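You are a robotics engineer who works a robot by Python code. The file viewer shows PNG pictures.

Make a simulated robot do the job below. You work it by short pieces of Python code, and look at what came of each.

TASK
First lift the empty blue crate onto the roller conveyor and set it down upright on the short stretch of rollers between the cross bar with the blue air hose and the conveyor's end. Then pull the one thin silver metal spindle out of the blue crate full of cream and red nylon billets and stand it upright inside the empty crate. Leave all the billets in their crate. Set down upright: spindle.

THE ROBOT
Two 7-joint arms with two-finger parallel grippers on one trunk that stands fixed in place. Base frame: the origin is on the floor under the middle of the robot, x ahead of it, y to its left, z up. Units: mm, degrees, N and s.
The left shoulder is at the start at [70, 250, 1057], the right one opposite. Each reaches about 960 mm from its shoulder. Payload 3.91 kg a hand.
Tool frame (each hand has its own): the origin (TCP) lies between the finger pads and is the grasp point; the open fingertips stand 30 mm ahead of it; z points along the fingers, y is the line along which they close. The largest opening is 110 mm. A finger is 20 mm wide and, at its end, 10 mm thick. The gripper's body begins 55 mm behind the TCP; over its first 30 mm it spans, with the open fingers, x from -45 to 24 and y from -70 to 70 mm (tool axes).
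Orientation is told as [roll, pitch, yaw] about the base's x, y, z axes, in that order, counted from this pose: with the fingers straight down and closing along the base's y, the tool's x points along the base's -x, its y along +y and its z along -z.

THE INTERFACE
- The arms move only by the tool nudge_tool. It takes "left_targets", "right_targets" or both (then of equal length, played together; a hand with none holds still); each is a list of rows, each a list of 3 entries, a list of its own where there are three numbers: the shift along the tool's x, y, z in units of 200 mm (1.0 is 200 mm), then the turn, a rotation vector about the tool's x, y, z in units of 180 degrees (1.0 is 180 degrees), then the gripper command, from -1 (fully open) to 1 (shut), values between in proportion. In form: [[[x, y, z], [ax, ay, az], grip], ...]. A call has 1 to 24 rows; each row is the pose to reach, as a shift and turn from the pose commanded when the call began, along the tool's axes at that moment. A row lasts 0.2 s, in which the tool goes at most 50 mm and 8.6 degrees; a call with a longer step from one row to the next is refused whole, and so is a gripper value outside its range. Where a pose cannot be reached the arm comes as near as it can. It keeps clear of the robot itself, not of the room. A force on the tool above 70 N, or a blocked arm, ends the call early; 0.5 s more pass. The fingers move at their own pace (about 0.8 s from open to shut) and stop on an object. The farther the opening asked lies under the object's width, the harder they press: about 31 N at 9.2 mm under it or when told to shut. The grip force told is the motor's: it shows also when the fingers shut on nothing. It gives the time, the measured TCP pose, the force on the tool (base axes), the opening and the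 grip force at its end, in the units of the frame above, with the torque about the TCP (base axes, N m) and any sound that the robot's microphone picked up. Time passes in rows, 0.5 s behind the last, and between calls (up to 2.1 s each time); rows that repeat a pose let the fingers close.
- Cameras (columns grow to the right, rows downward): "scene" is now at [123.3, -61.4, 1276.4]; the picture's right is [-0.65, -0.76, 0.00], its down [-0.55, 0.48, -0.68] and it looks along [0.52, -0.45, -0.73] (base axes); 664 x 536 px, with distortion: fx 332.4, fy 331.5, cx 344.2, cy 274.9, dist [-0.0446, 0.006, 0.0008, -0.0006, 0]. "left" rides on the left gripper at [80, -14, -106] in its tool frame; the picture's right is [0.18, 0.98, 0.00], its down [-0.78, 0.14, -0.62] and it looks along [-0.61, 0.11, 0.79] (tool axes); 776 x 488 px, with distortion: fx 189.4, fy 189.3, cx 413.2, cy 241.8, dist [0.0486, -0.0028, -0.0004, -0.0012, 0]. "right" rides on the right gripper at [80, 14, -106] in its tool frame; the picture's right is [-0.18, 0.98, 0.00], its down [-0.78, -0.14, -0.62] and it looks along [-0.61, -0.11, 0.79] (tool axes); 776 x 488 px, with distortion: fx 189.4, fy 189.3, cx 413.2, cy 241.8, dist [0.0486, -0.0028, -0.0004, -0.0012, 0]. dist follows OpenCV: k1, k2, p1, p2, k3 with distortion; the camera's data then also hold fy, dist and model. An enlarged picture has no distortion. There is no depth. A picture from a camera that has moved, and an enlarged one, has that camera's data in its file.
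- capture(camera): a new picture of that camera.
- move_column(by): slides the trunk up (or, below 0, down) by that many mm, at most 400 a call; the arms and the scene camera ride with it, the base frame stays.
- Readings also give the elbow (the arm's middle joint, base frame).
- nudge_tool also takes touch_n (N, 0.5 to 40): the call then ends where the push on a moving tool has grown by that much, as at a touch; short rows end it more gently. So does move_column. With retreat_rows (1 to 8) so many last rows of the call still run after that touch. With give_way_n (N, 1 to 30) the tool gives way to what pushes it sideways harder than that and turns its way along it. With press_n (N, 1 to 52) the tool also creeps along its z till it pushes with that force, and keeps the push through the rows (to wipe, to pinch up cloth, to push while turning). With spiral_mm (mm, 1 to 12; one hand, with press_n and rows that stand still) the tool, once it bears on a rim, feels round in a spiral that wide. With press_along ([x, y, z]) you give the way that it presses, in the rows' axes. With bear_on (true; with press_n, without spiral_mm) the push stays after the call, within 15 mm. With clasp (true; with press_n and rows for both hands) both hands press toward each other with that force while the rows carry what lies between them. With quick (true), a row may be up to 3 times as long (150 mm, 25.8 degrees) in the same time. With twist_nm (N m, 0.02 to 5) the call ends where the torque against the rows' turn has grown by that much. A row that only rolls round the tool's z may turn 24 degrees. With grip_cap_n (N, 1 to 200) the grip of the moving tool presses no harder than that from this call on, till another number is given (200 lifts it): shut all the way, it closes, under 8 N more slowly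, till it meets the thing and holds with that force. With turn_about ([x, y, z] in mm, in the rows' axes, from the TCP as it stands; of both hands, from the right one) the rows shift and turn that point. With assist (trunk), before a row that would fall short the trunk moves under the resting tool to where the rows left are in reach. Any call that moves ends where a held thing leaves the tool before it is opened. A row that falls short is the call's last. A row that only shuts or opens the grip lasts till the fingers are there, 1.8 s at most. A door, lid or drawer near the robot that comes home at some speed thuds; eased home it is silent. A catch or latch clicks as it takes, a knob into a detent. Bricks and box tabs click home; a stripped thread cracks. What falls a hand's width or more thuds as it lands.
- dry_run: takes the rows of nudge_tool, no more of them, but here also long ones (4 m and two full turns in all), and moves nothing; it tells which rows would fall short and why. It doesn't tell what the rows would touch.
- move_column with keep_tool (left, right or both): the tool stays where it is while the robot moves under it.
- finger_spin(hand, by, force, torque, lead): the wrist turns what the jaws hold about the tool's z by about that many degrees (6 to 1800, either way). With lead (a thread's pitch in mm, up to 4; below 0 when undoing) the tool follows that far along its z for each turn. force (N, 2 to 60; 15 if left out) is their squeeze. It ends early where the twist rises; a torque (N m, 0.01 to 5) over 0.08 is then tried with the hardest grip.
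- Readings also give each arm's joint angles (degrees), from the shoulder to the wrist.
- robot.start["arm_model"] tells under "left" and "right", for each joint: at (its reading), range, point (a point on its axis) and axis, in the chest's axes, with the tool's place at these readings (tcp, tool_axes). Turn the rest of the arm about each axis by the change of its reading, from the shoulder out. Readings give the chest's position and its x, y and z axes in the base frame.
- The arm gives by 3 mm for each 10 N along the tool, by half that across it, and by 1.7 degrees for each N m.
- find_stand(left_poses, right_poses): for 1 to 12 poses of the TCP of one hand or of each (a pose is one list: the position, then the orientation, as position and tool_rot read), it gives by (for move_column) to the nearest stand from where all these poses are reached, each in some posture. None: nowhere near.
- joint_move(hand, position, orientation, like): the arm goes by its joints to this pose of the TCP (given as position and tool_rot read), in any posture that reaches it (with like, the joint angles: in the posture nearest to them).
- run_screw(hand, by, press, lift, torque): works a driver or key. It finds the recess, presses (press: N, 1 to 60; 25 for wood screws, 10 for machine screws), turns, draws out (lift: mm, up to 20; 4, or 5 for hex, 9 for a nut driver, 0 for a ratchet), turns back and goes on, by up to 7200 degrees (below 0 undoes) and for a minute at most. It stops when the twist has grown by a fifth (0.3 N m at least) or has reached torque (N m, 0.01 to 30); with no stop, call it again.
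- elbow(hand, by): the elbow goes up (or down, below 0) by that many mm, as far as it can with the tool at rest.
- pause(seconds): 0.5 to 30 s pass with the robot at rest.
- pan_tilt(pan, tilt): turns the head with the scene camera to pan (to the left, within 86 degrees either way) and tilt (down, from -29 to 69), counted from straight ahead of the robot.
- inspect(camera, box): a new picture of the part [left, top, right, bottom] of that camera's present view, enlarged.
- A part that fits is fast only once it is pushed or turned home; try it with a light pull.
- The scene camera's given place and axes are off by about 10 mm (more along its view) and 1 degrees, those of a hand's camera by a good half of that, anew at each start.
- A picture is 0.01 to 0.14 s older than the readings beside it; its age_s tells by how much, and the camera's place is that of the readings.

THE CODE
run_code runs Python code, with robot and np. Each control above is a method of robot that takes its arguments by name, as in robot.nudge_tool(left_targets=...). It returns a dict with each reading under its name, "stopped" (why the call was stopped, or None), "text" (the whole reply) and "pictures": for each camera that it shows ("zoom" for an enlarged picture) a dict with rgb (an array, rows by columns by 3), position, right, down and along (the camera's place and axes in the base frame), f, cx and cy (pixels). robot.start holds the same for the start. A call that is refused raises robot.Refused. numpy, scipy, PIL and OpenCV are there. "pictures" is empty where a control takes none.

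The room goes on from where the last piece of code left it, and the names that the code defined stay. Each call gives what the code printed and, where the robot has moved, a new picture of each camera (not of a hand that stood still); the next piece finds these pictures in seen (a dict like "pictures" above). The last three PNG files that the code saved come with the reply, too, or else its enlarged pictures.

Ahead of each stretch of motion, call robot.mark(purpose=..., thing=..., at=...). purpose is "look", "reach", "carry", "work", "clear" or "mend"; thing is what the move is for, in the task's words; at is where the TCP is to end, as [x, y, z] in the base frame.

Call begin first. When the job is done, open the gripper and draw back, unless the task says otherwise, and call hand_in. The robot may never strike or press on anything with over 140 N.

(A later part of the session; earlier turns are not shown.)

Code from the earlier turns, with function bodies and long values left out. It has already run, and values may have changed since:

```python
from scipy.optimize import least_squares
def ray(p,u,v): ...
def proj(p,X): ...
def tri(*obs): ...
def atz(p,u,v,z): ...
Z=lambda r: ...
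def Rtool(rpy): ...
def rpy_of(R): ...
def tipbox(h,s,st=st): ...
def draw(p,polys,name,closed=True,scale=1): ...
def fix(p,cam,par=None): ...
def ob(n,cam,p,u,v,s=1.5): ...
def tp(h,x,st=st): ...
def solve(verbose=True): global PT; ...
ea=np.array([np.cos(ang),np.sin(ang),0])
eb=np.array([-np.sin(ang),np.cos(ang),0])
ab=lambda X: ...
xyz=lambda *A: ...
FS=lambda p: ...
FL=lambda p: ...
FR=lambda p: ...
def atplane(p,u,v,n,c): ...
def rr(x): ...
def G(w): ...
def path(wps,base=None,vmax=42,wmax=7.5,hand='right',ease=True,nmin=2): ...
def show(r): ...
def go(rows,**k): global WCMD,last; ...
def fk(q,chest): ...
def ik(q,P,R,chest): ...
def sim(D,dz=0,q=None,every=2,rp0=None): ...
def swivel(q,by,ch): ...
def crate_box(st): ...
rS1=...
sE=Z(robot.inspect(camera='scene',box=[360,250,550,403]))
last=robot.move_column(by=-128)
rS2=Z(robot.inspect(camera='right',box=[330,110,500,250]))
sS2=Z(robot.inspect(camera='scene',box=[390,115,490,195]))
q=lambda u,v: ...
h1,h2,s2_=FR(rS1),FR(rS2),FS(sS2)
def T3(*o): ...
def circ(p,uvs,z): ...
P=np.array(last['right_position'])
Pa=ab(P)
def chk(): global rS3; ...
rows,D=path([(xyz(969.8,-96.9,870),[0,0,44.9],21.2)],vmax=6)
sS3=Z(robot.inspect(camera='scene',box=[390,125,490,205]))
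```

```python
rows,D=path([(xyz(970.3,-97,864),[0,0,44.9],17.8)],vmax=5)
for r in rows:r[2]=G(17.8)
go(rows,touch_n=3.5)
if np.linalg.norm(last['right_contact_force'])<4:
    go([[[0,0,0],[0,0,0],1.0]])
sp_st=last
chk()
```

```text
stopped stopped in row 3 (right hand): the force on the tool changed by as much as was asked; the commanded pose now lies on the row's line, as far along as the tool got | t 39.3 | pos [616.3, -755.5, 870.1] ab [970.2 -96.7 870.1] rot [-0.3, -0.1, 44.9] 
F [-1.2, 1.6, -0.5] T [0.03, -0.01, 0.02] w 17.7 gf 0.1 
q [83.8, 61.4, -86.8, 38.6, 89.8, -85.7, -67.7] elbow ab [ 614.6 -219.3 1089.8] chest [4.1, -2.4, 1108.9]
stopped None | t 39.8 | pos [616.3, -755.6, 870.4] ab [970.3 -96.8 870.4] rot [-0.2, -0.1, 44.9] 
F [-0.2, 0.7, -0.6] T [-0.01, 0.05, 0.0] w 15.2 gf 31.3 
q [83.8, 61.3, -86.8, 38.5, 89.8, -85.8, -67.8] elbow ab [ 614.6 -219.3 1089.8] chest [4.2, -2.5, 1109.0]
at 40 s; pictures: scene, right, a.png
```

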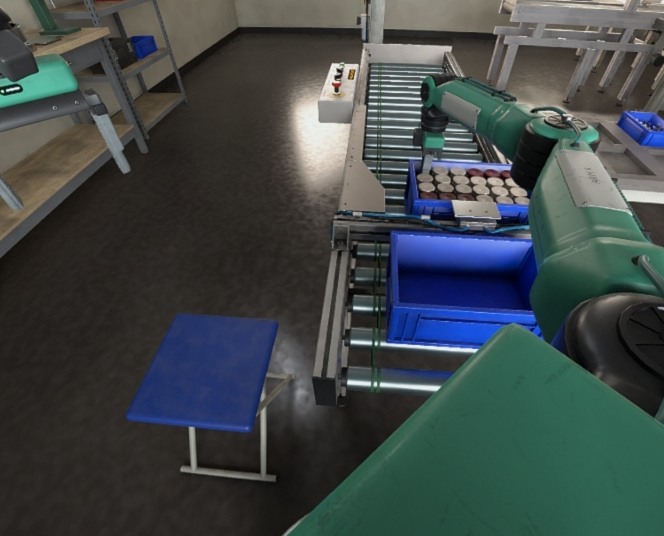

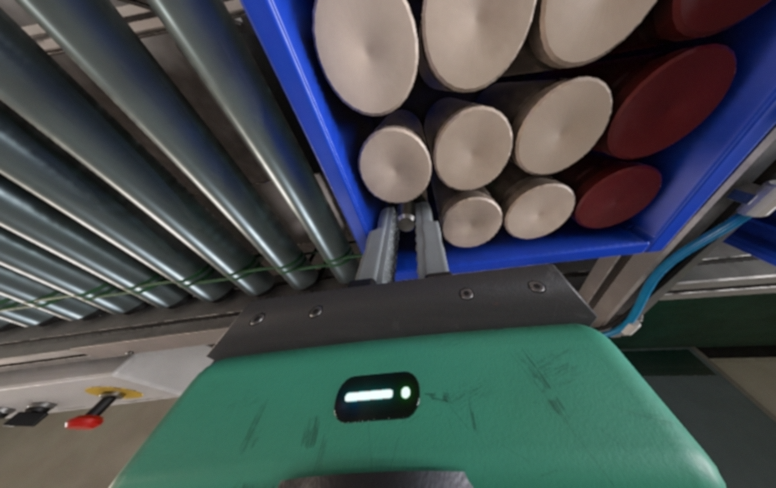

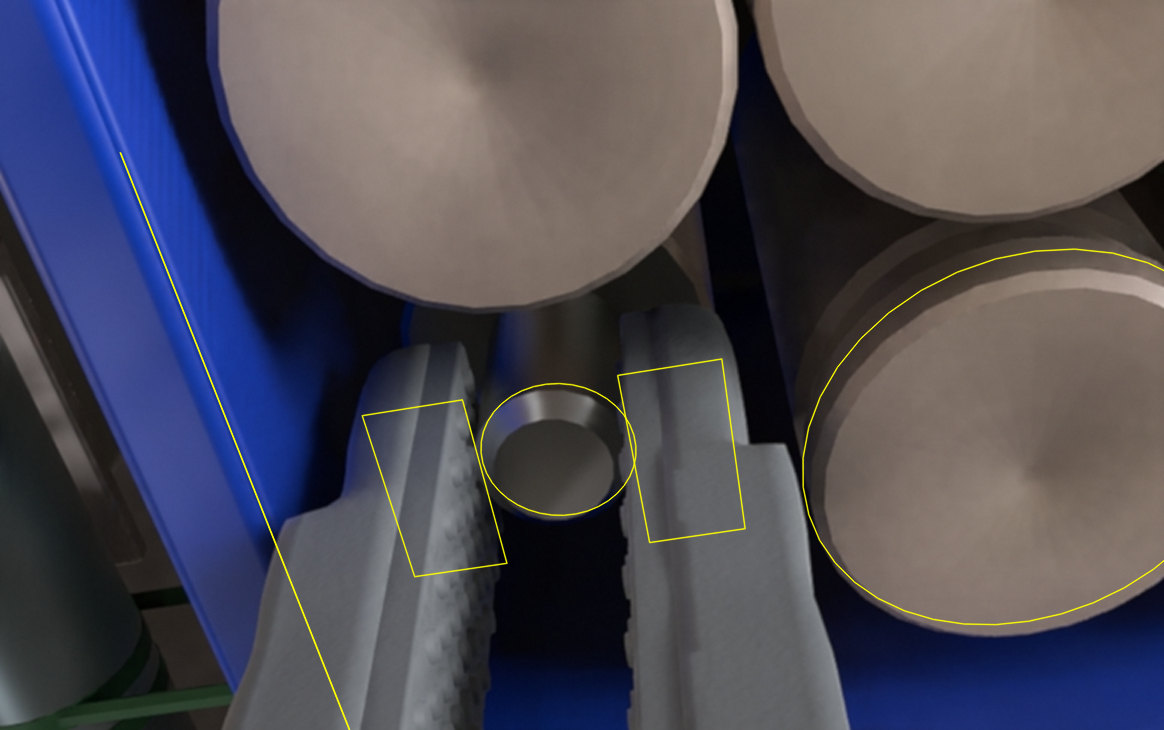

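```python
robot.mark(purpose='carry',thing='thin silver metal spindle',at=list(map(float,xyz(585,-154,870))))
rows,D=path([(xyz(970.3,-95.8,910),[0,0,44.9],0),(xyz(970.3,-95.5,1015),[0,0,44.9],0)],vmax=14)
t=robot.dry_run(right_targets=rows)['text'];print(t,len(rows))
if t.startswith('every'):
    go(rows+[rows[-1]])
    draw(Z(robot.inspect(camera='right',box=[345,160,475,260])),[],'a.png',scale=1.5)
    sS4=Z(robot.inspect(camera='scene',box=[380,85,540,215]));draw(sS4,[],'b.png',scale=1.5)
```

```text
every row is in reach 13
stopped None | t 43.6 | pos [617.7, -754.3, 1015.1] ab [ 970.3  -94.9 1015.1] rot [-0.1, 0.4, 45.0] 
F [0.8, 0.0, -1.5] T [0.0, 0.02, -0.04] w 15.2 gf 31.0 
q [99.5, 59.4, -87.5, 35.9, 83.7, -99.9, -68.9] elbow ab [ 616.3 -208.7 1148.3] chest [5.9, -1.8, 1109.0]
at 44 s; pictures: scene, right, a.png, b.png
```

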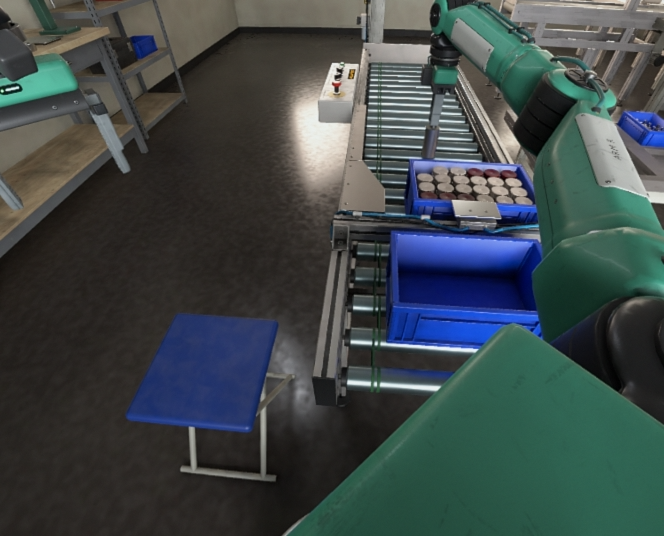

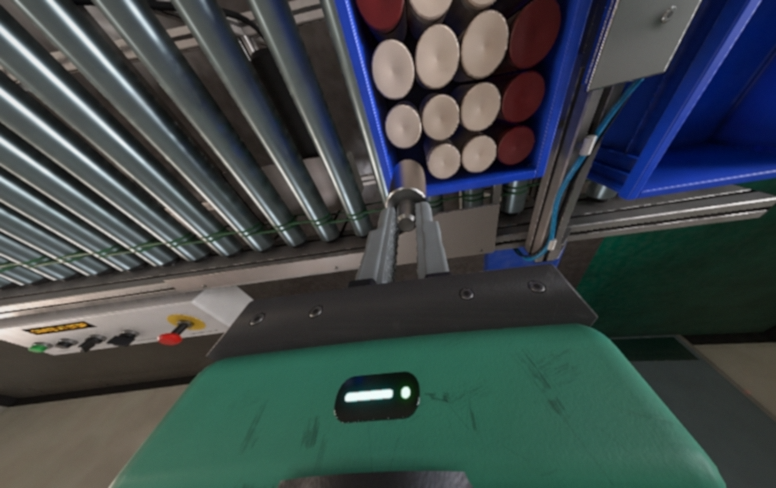

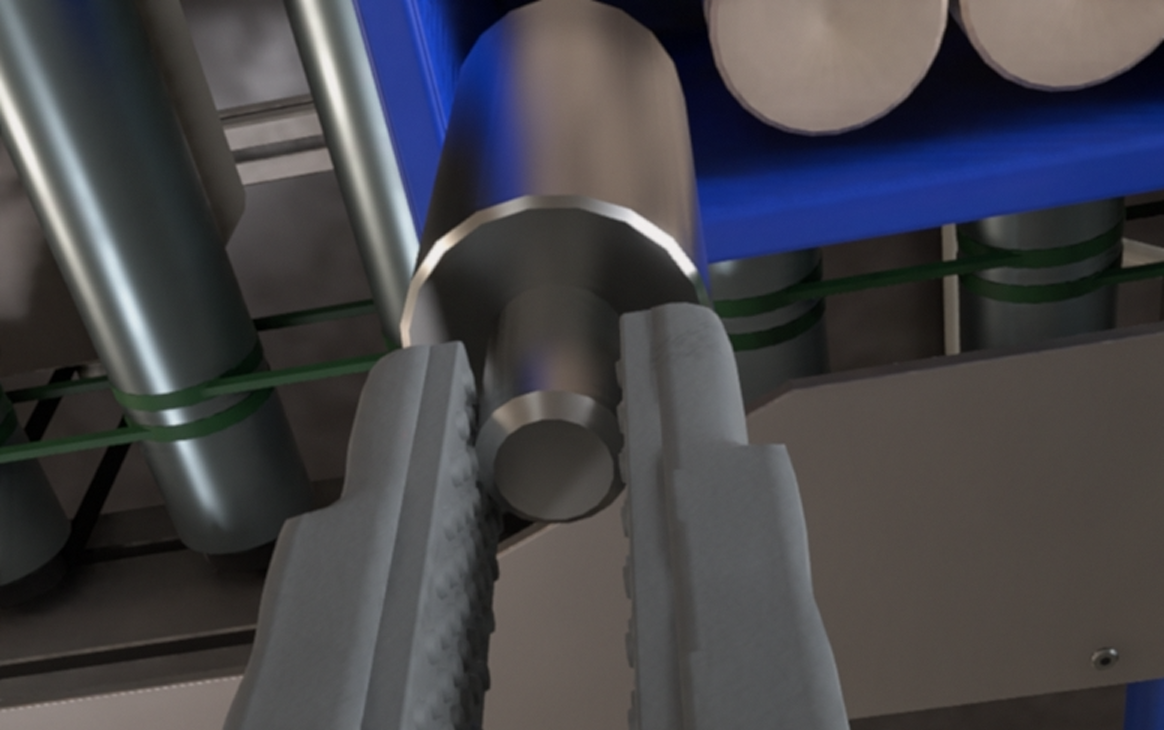

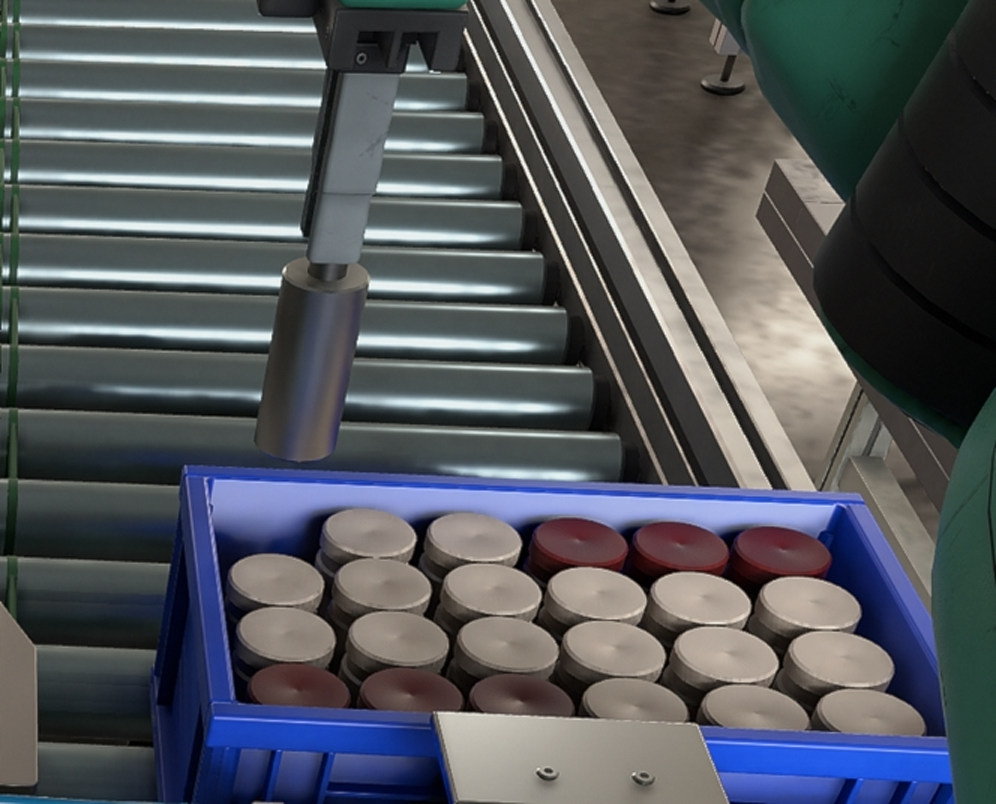

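```python
print('bottom',ab(atplane(FS(sS4),*q(297,461),ea,971-17)))
r45=[0,0,44.9]
wps=[(xyz(880,-98,1035),r45,0),(xyz(680,-122,1032),r45,0),(xyz(600,-138,1000),r45,0),(xyz(587,-140,940),r45,0),(xyz(587,-140,888),r45,0)]
rows,D=path(wps,vmax=30);print(len(rows));sim(D,every=4)
t=robot.dry_run(right_targets=rows)['text'];print(t)
if t.startswith('every'):
    go(rows)
    draw(Z(robot.inspect(camera='right',box=[345,160,475,260])),[],'a.png',scale=1.5)
    sS5=Z(robot.inspect(camera='scene',box=[370,205,560,358]));draw(sS5,[],'b.png',scale=1.5)
```

```text
bottom [954.  -97.2 899.3]
19
[ 959.1  -95.  1018.5] elb [ 615.7 -218.1 1144.4] [  99.3   61.   -87.4   39.3   84.1 -100.3  -67.1] 0.1
[ 849.9 -100.4 1034.9] elb [ 572.9 -327.3 1129.9] [ 100.6   78.   -85.4   75.5   88.4 -105.   -47.5] 0.1
[ 733.5 -113.8 1033.5] elb [ 521.6 -397.4 1114.5] [ 101.5   90.6  -84.2  101.5   93.4 -107.   -33.5] 0.1
[ 620.6 -133.8 1016. ] elb [ 461.5 -450.3 1097.5] [ 102.3  102.3  -83.8  122.8   97.8 -106.7  -23.5] 0.1
[ 587.  -140.   914.4] elb [ 425.5 -473.4 1095.4] [ 96.4 108.4 -95.9 130.5  88.6 -91.5 -22.8] 0.1
[ 587. -140.  888.] elb [ 425.9 -473.2 1097.3] [ 94.8 108.3 -99.4 130.3  85.7 -87.3 -22.7] 0.1
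every row is in reach
stopped None | t 48.3 | pos [315.6, -515.3, 887.0] ab [ 587.8 -140.2  887. ] rot [0.0, 0.1, 44.9] 
F [0.0, 0.3, -2.9] T [0.01, 0.01, -0.03] w 15.2 gf 31.0 
q [92.7, 108.2, -97.7, 130.6, 85.8, -86.5, -22.3] elbow ab [ 427.4 -475.7 1099.9] chest [3.4, -2.6, 1109.3]
at 48 s; pictures: scene, right, a.png, b.png
```

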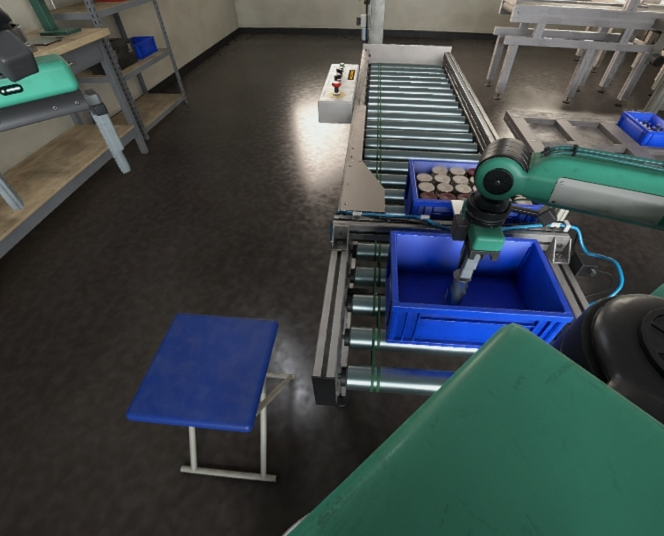

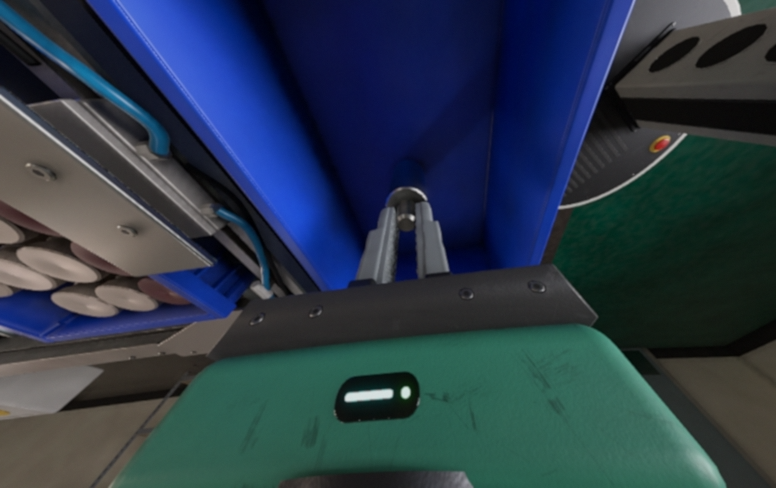

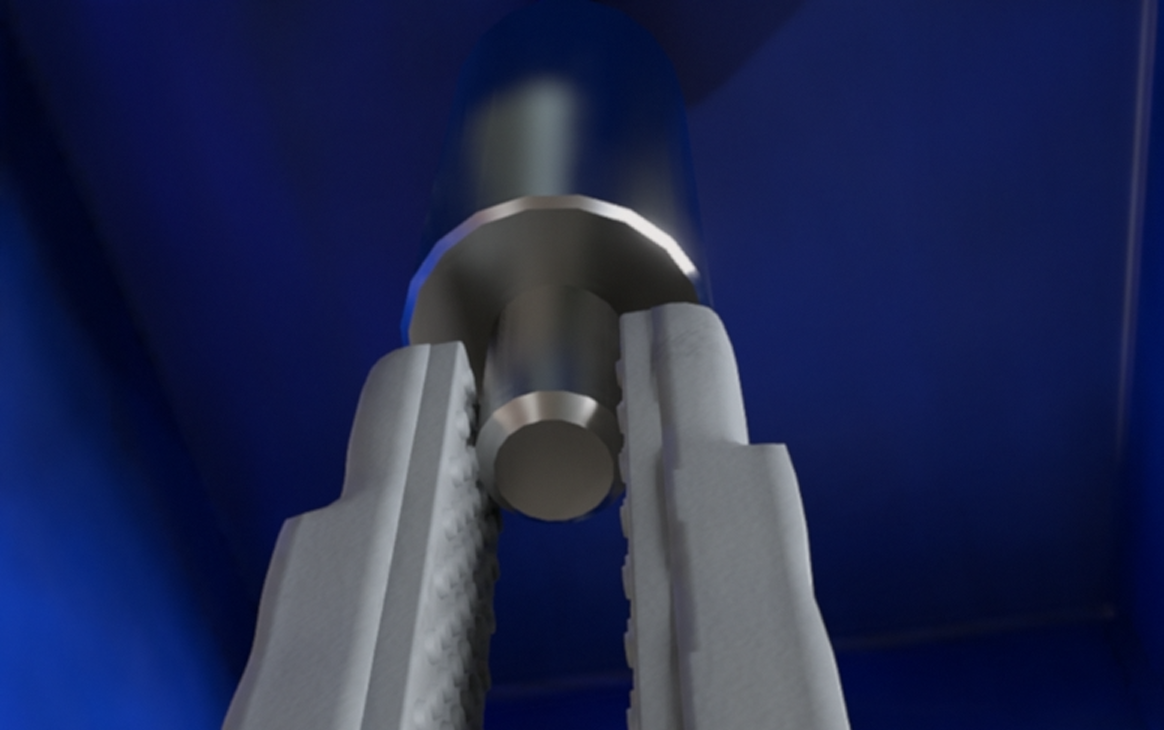

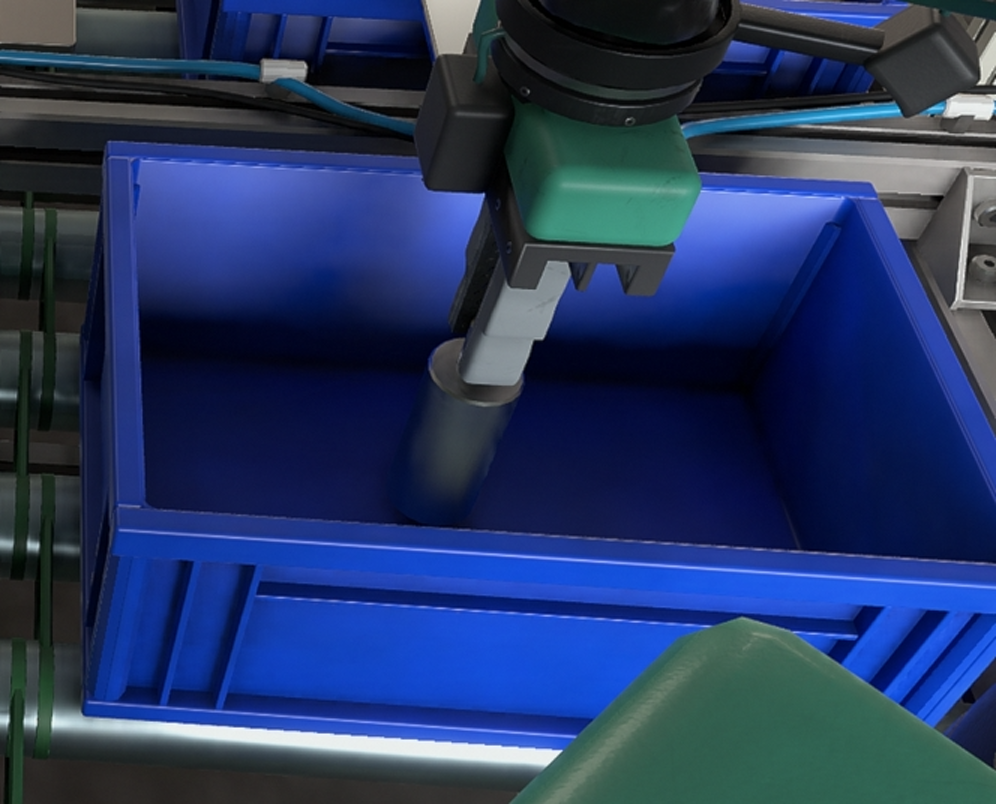

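```python
P=np.array(last['right_position'])
rows,D=path([(np.r_[P[:2],866],r45,0)],vmax=3)
go(rows,touch_n=3)
```

```text
stopped stopped in row 9 (right hand): the force on the tool changed by as much as was asked; the commanded pose now lies on the row's line, as far along as the tool got | t 50.7 | pos [314.7, -513.6, 871.1] ab [ 585.9 -139.6  871.1] rot [0.0, 0.1, 44.9] 
F [0.1, 1.2, -2.4] T [0.0, -0.02, 0.0] w 15.2 gf 30.7 
q [93.8, 108.0, -101.7, 130.4, 83.6, -84.5, -22.0] elbow ab [ 424.9 -472.5 1099.8] chest [3.2, -2.9, 1111.0]
at 51 s; pictures: scene, right
```

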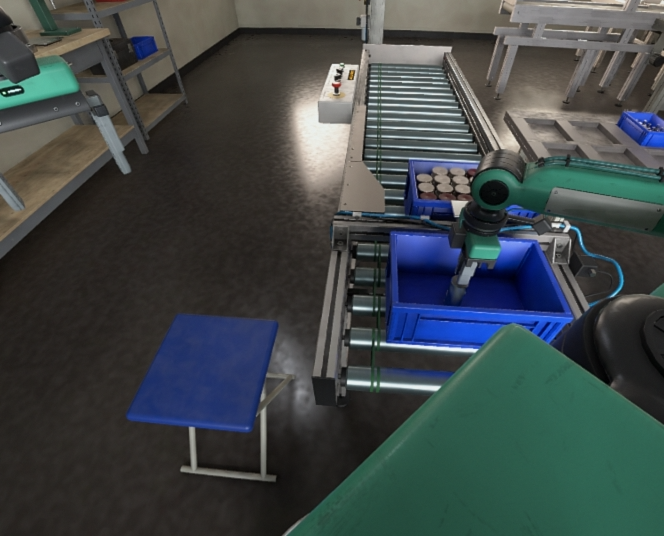

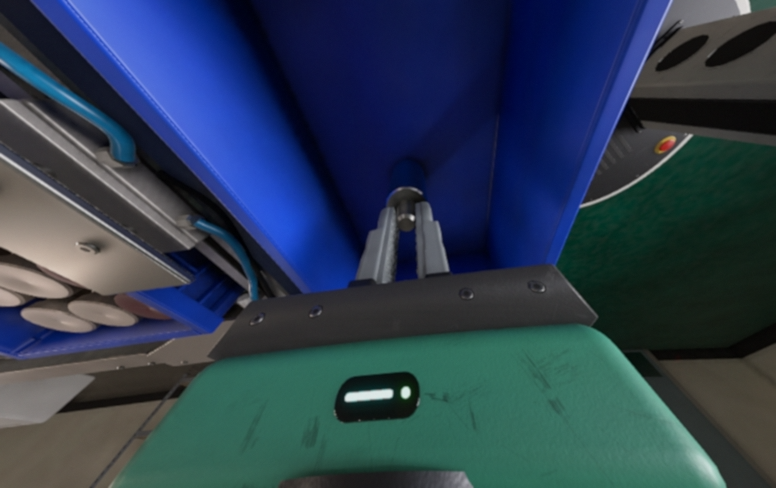

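```python
go([[[0,0,1.0/200],[0,0,0],1.0]]*3)
if last['right_contact_force'][2]>-1.3:
    P=np.array(last['right_position'])
    robot.mark(purpose='clear',thing='thin silver metal spindle',at=list(map(float,P+[0,0,130])))
    WCMD=55
    rows,D=path([(P+[0,0,130],r45,110)],vmax=35)
    rows=[[[0,0,0],[0,0,0],G(30)],[[0,0,0],[0,0,0],G(50)]]+rows
    go(rows[:2])
    go(rows[2:])
    rF=Z(robot.inspect(camera='right',box=[310,90,510,240]));draw(rF,[],'a.png',scale=1.3)
    sF=Z(robot.inspect(camera='scene',box=[305,145,615,410]));draw(sF,[],'b.png',scale=1.8)
```

```text
stopped None | t 51.3 | pos [314.7, -513.6, 871.0] ab [ 585.9 -139.6  871. ] rot [0.0, 0.1, 44.9] 
F [0.1, 0.2, 0.8] T [0.0, 0.01, 0.0] w 15.2 gf 30.7 
q [93.7, 108.0, -101.7, 130.4, 83.6, -84.4, -22.1] elbow ab [ 424.9 -472.5 1099.8] chest [3.0, -2.7, 1111.1]
stopped None | t 52.3 | pos [315.3, -513.7, 869.6] ab [ 586.4 -139.3  869.6] rot [0.1, 0.0, 44.9] 
F [0.1, 0.4, -0.1] T [0.0, -0.02, -0.02] w 50.1 gf 0.0 
q [93.7, 108.0, -101.7, 130.3, 83.7, -84.3, -22.1] elbow ab [ 424.9 -472.5 1099.8] chest [3.0, -2.8, 1111.1]
stopped None | t 53.9 | pos [314.9, -517.0, 1000.4] ab [ 588.5 -141.9 1000.4] rot [0.2, -0.4, 44.9] 
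F [-0.7, -0.8, -0.2] T [-0.02, 0.01, 0.0] w 110.1 gf 0.0 
q [101.1, 106.6, -84.1, 129.2, 98.3, -104.5, -21.4] elbow ab [ 438.4 -467.5 1095.7] chest [3.9, -1.1, 1111.1]
at 54 s; pictures: scene, right, a.png, b.png
```

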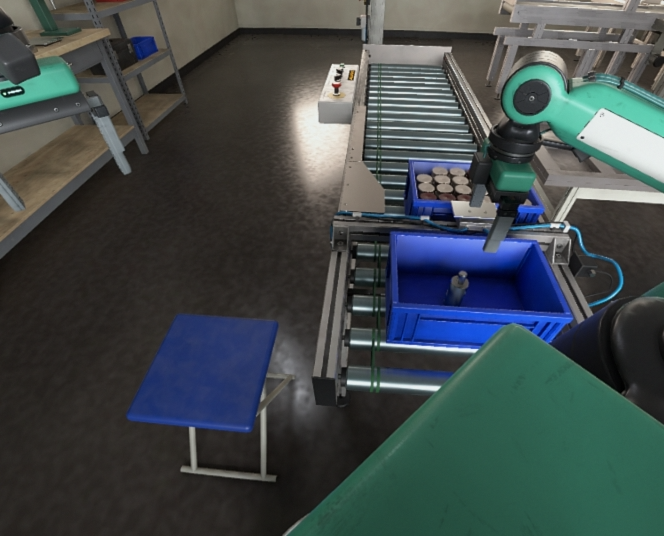

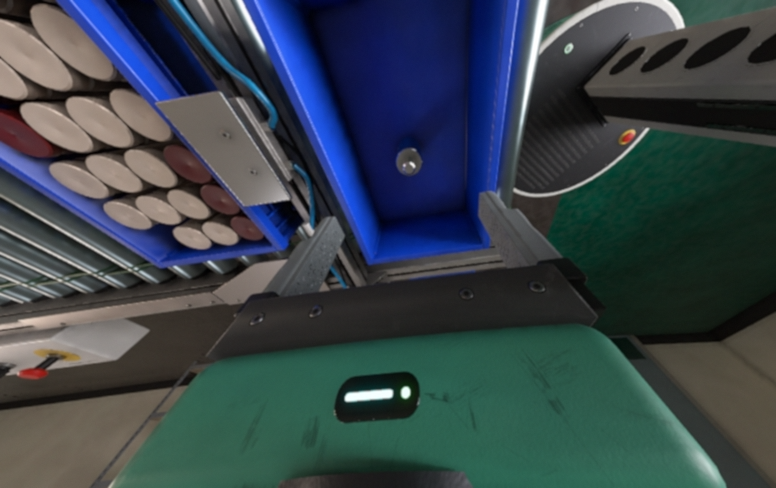

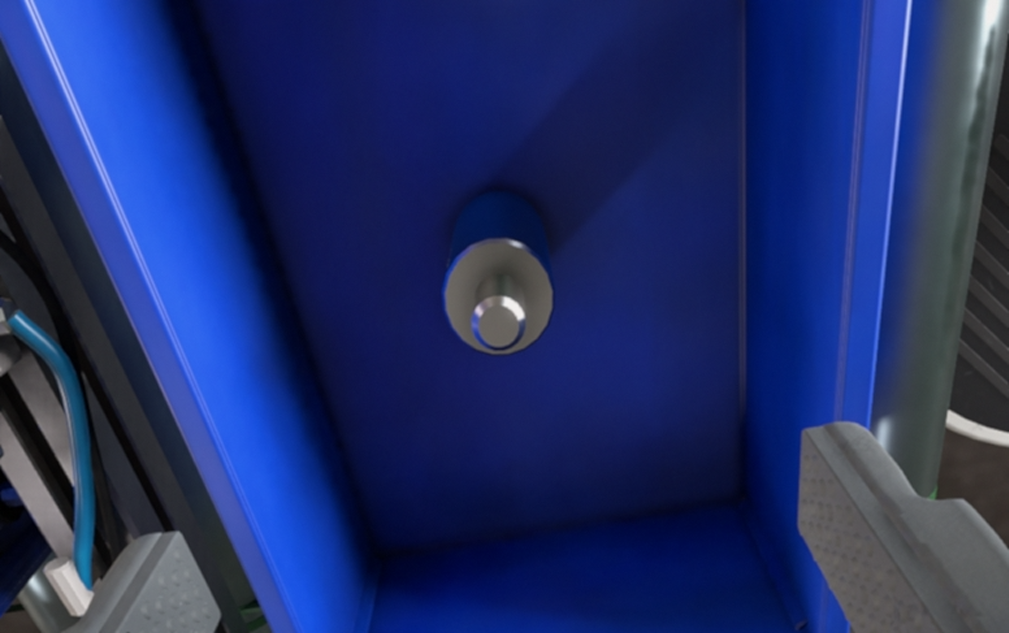

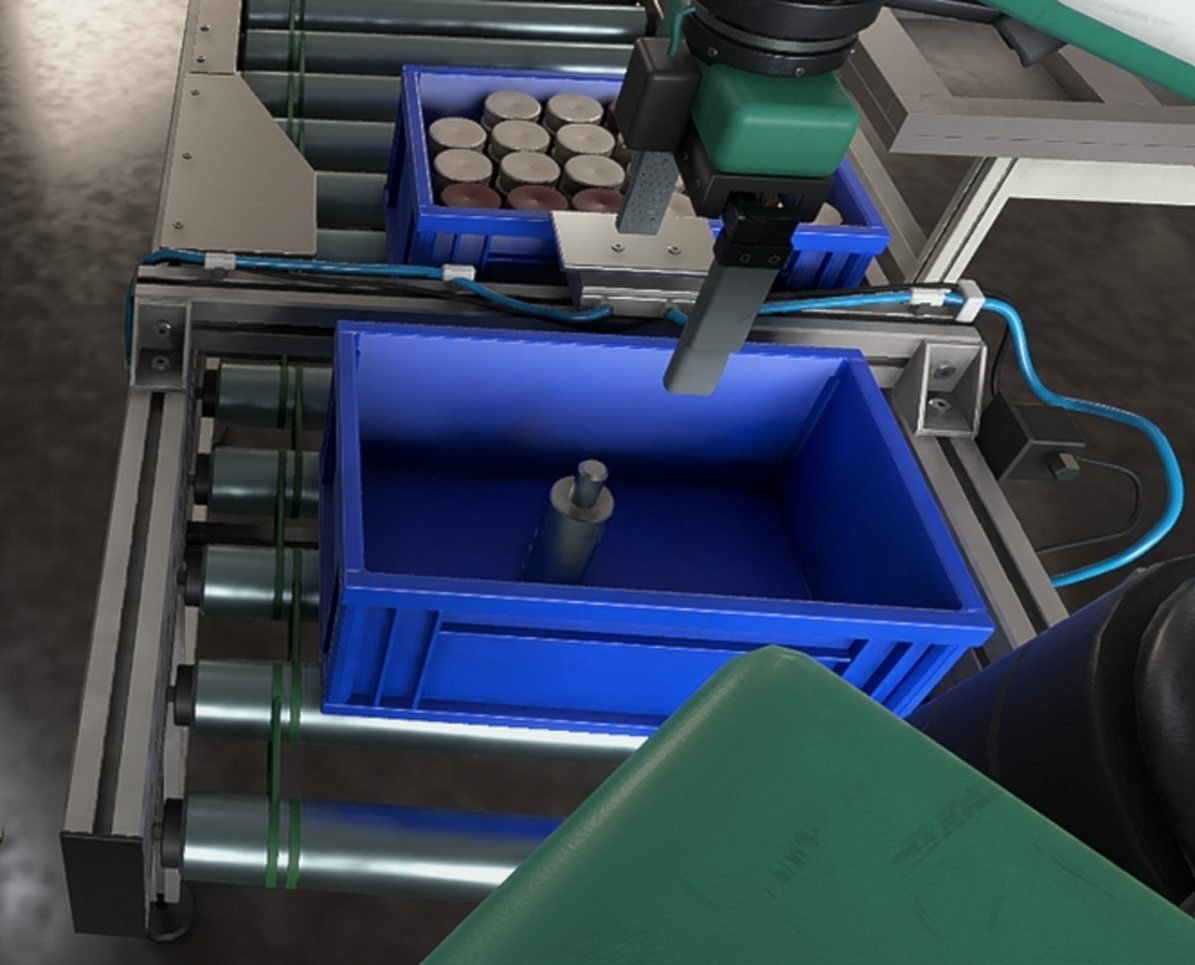

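Request:
hand_in()

```text
Handed in.
```

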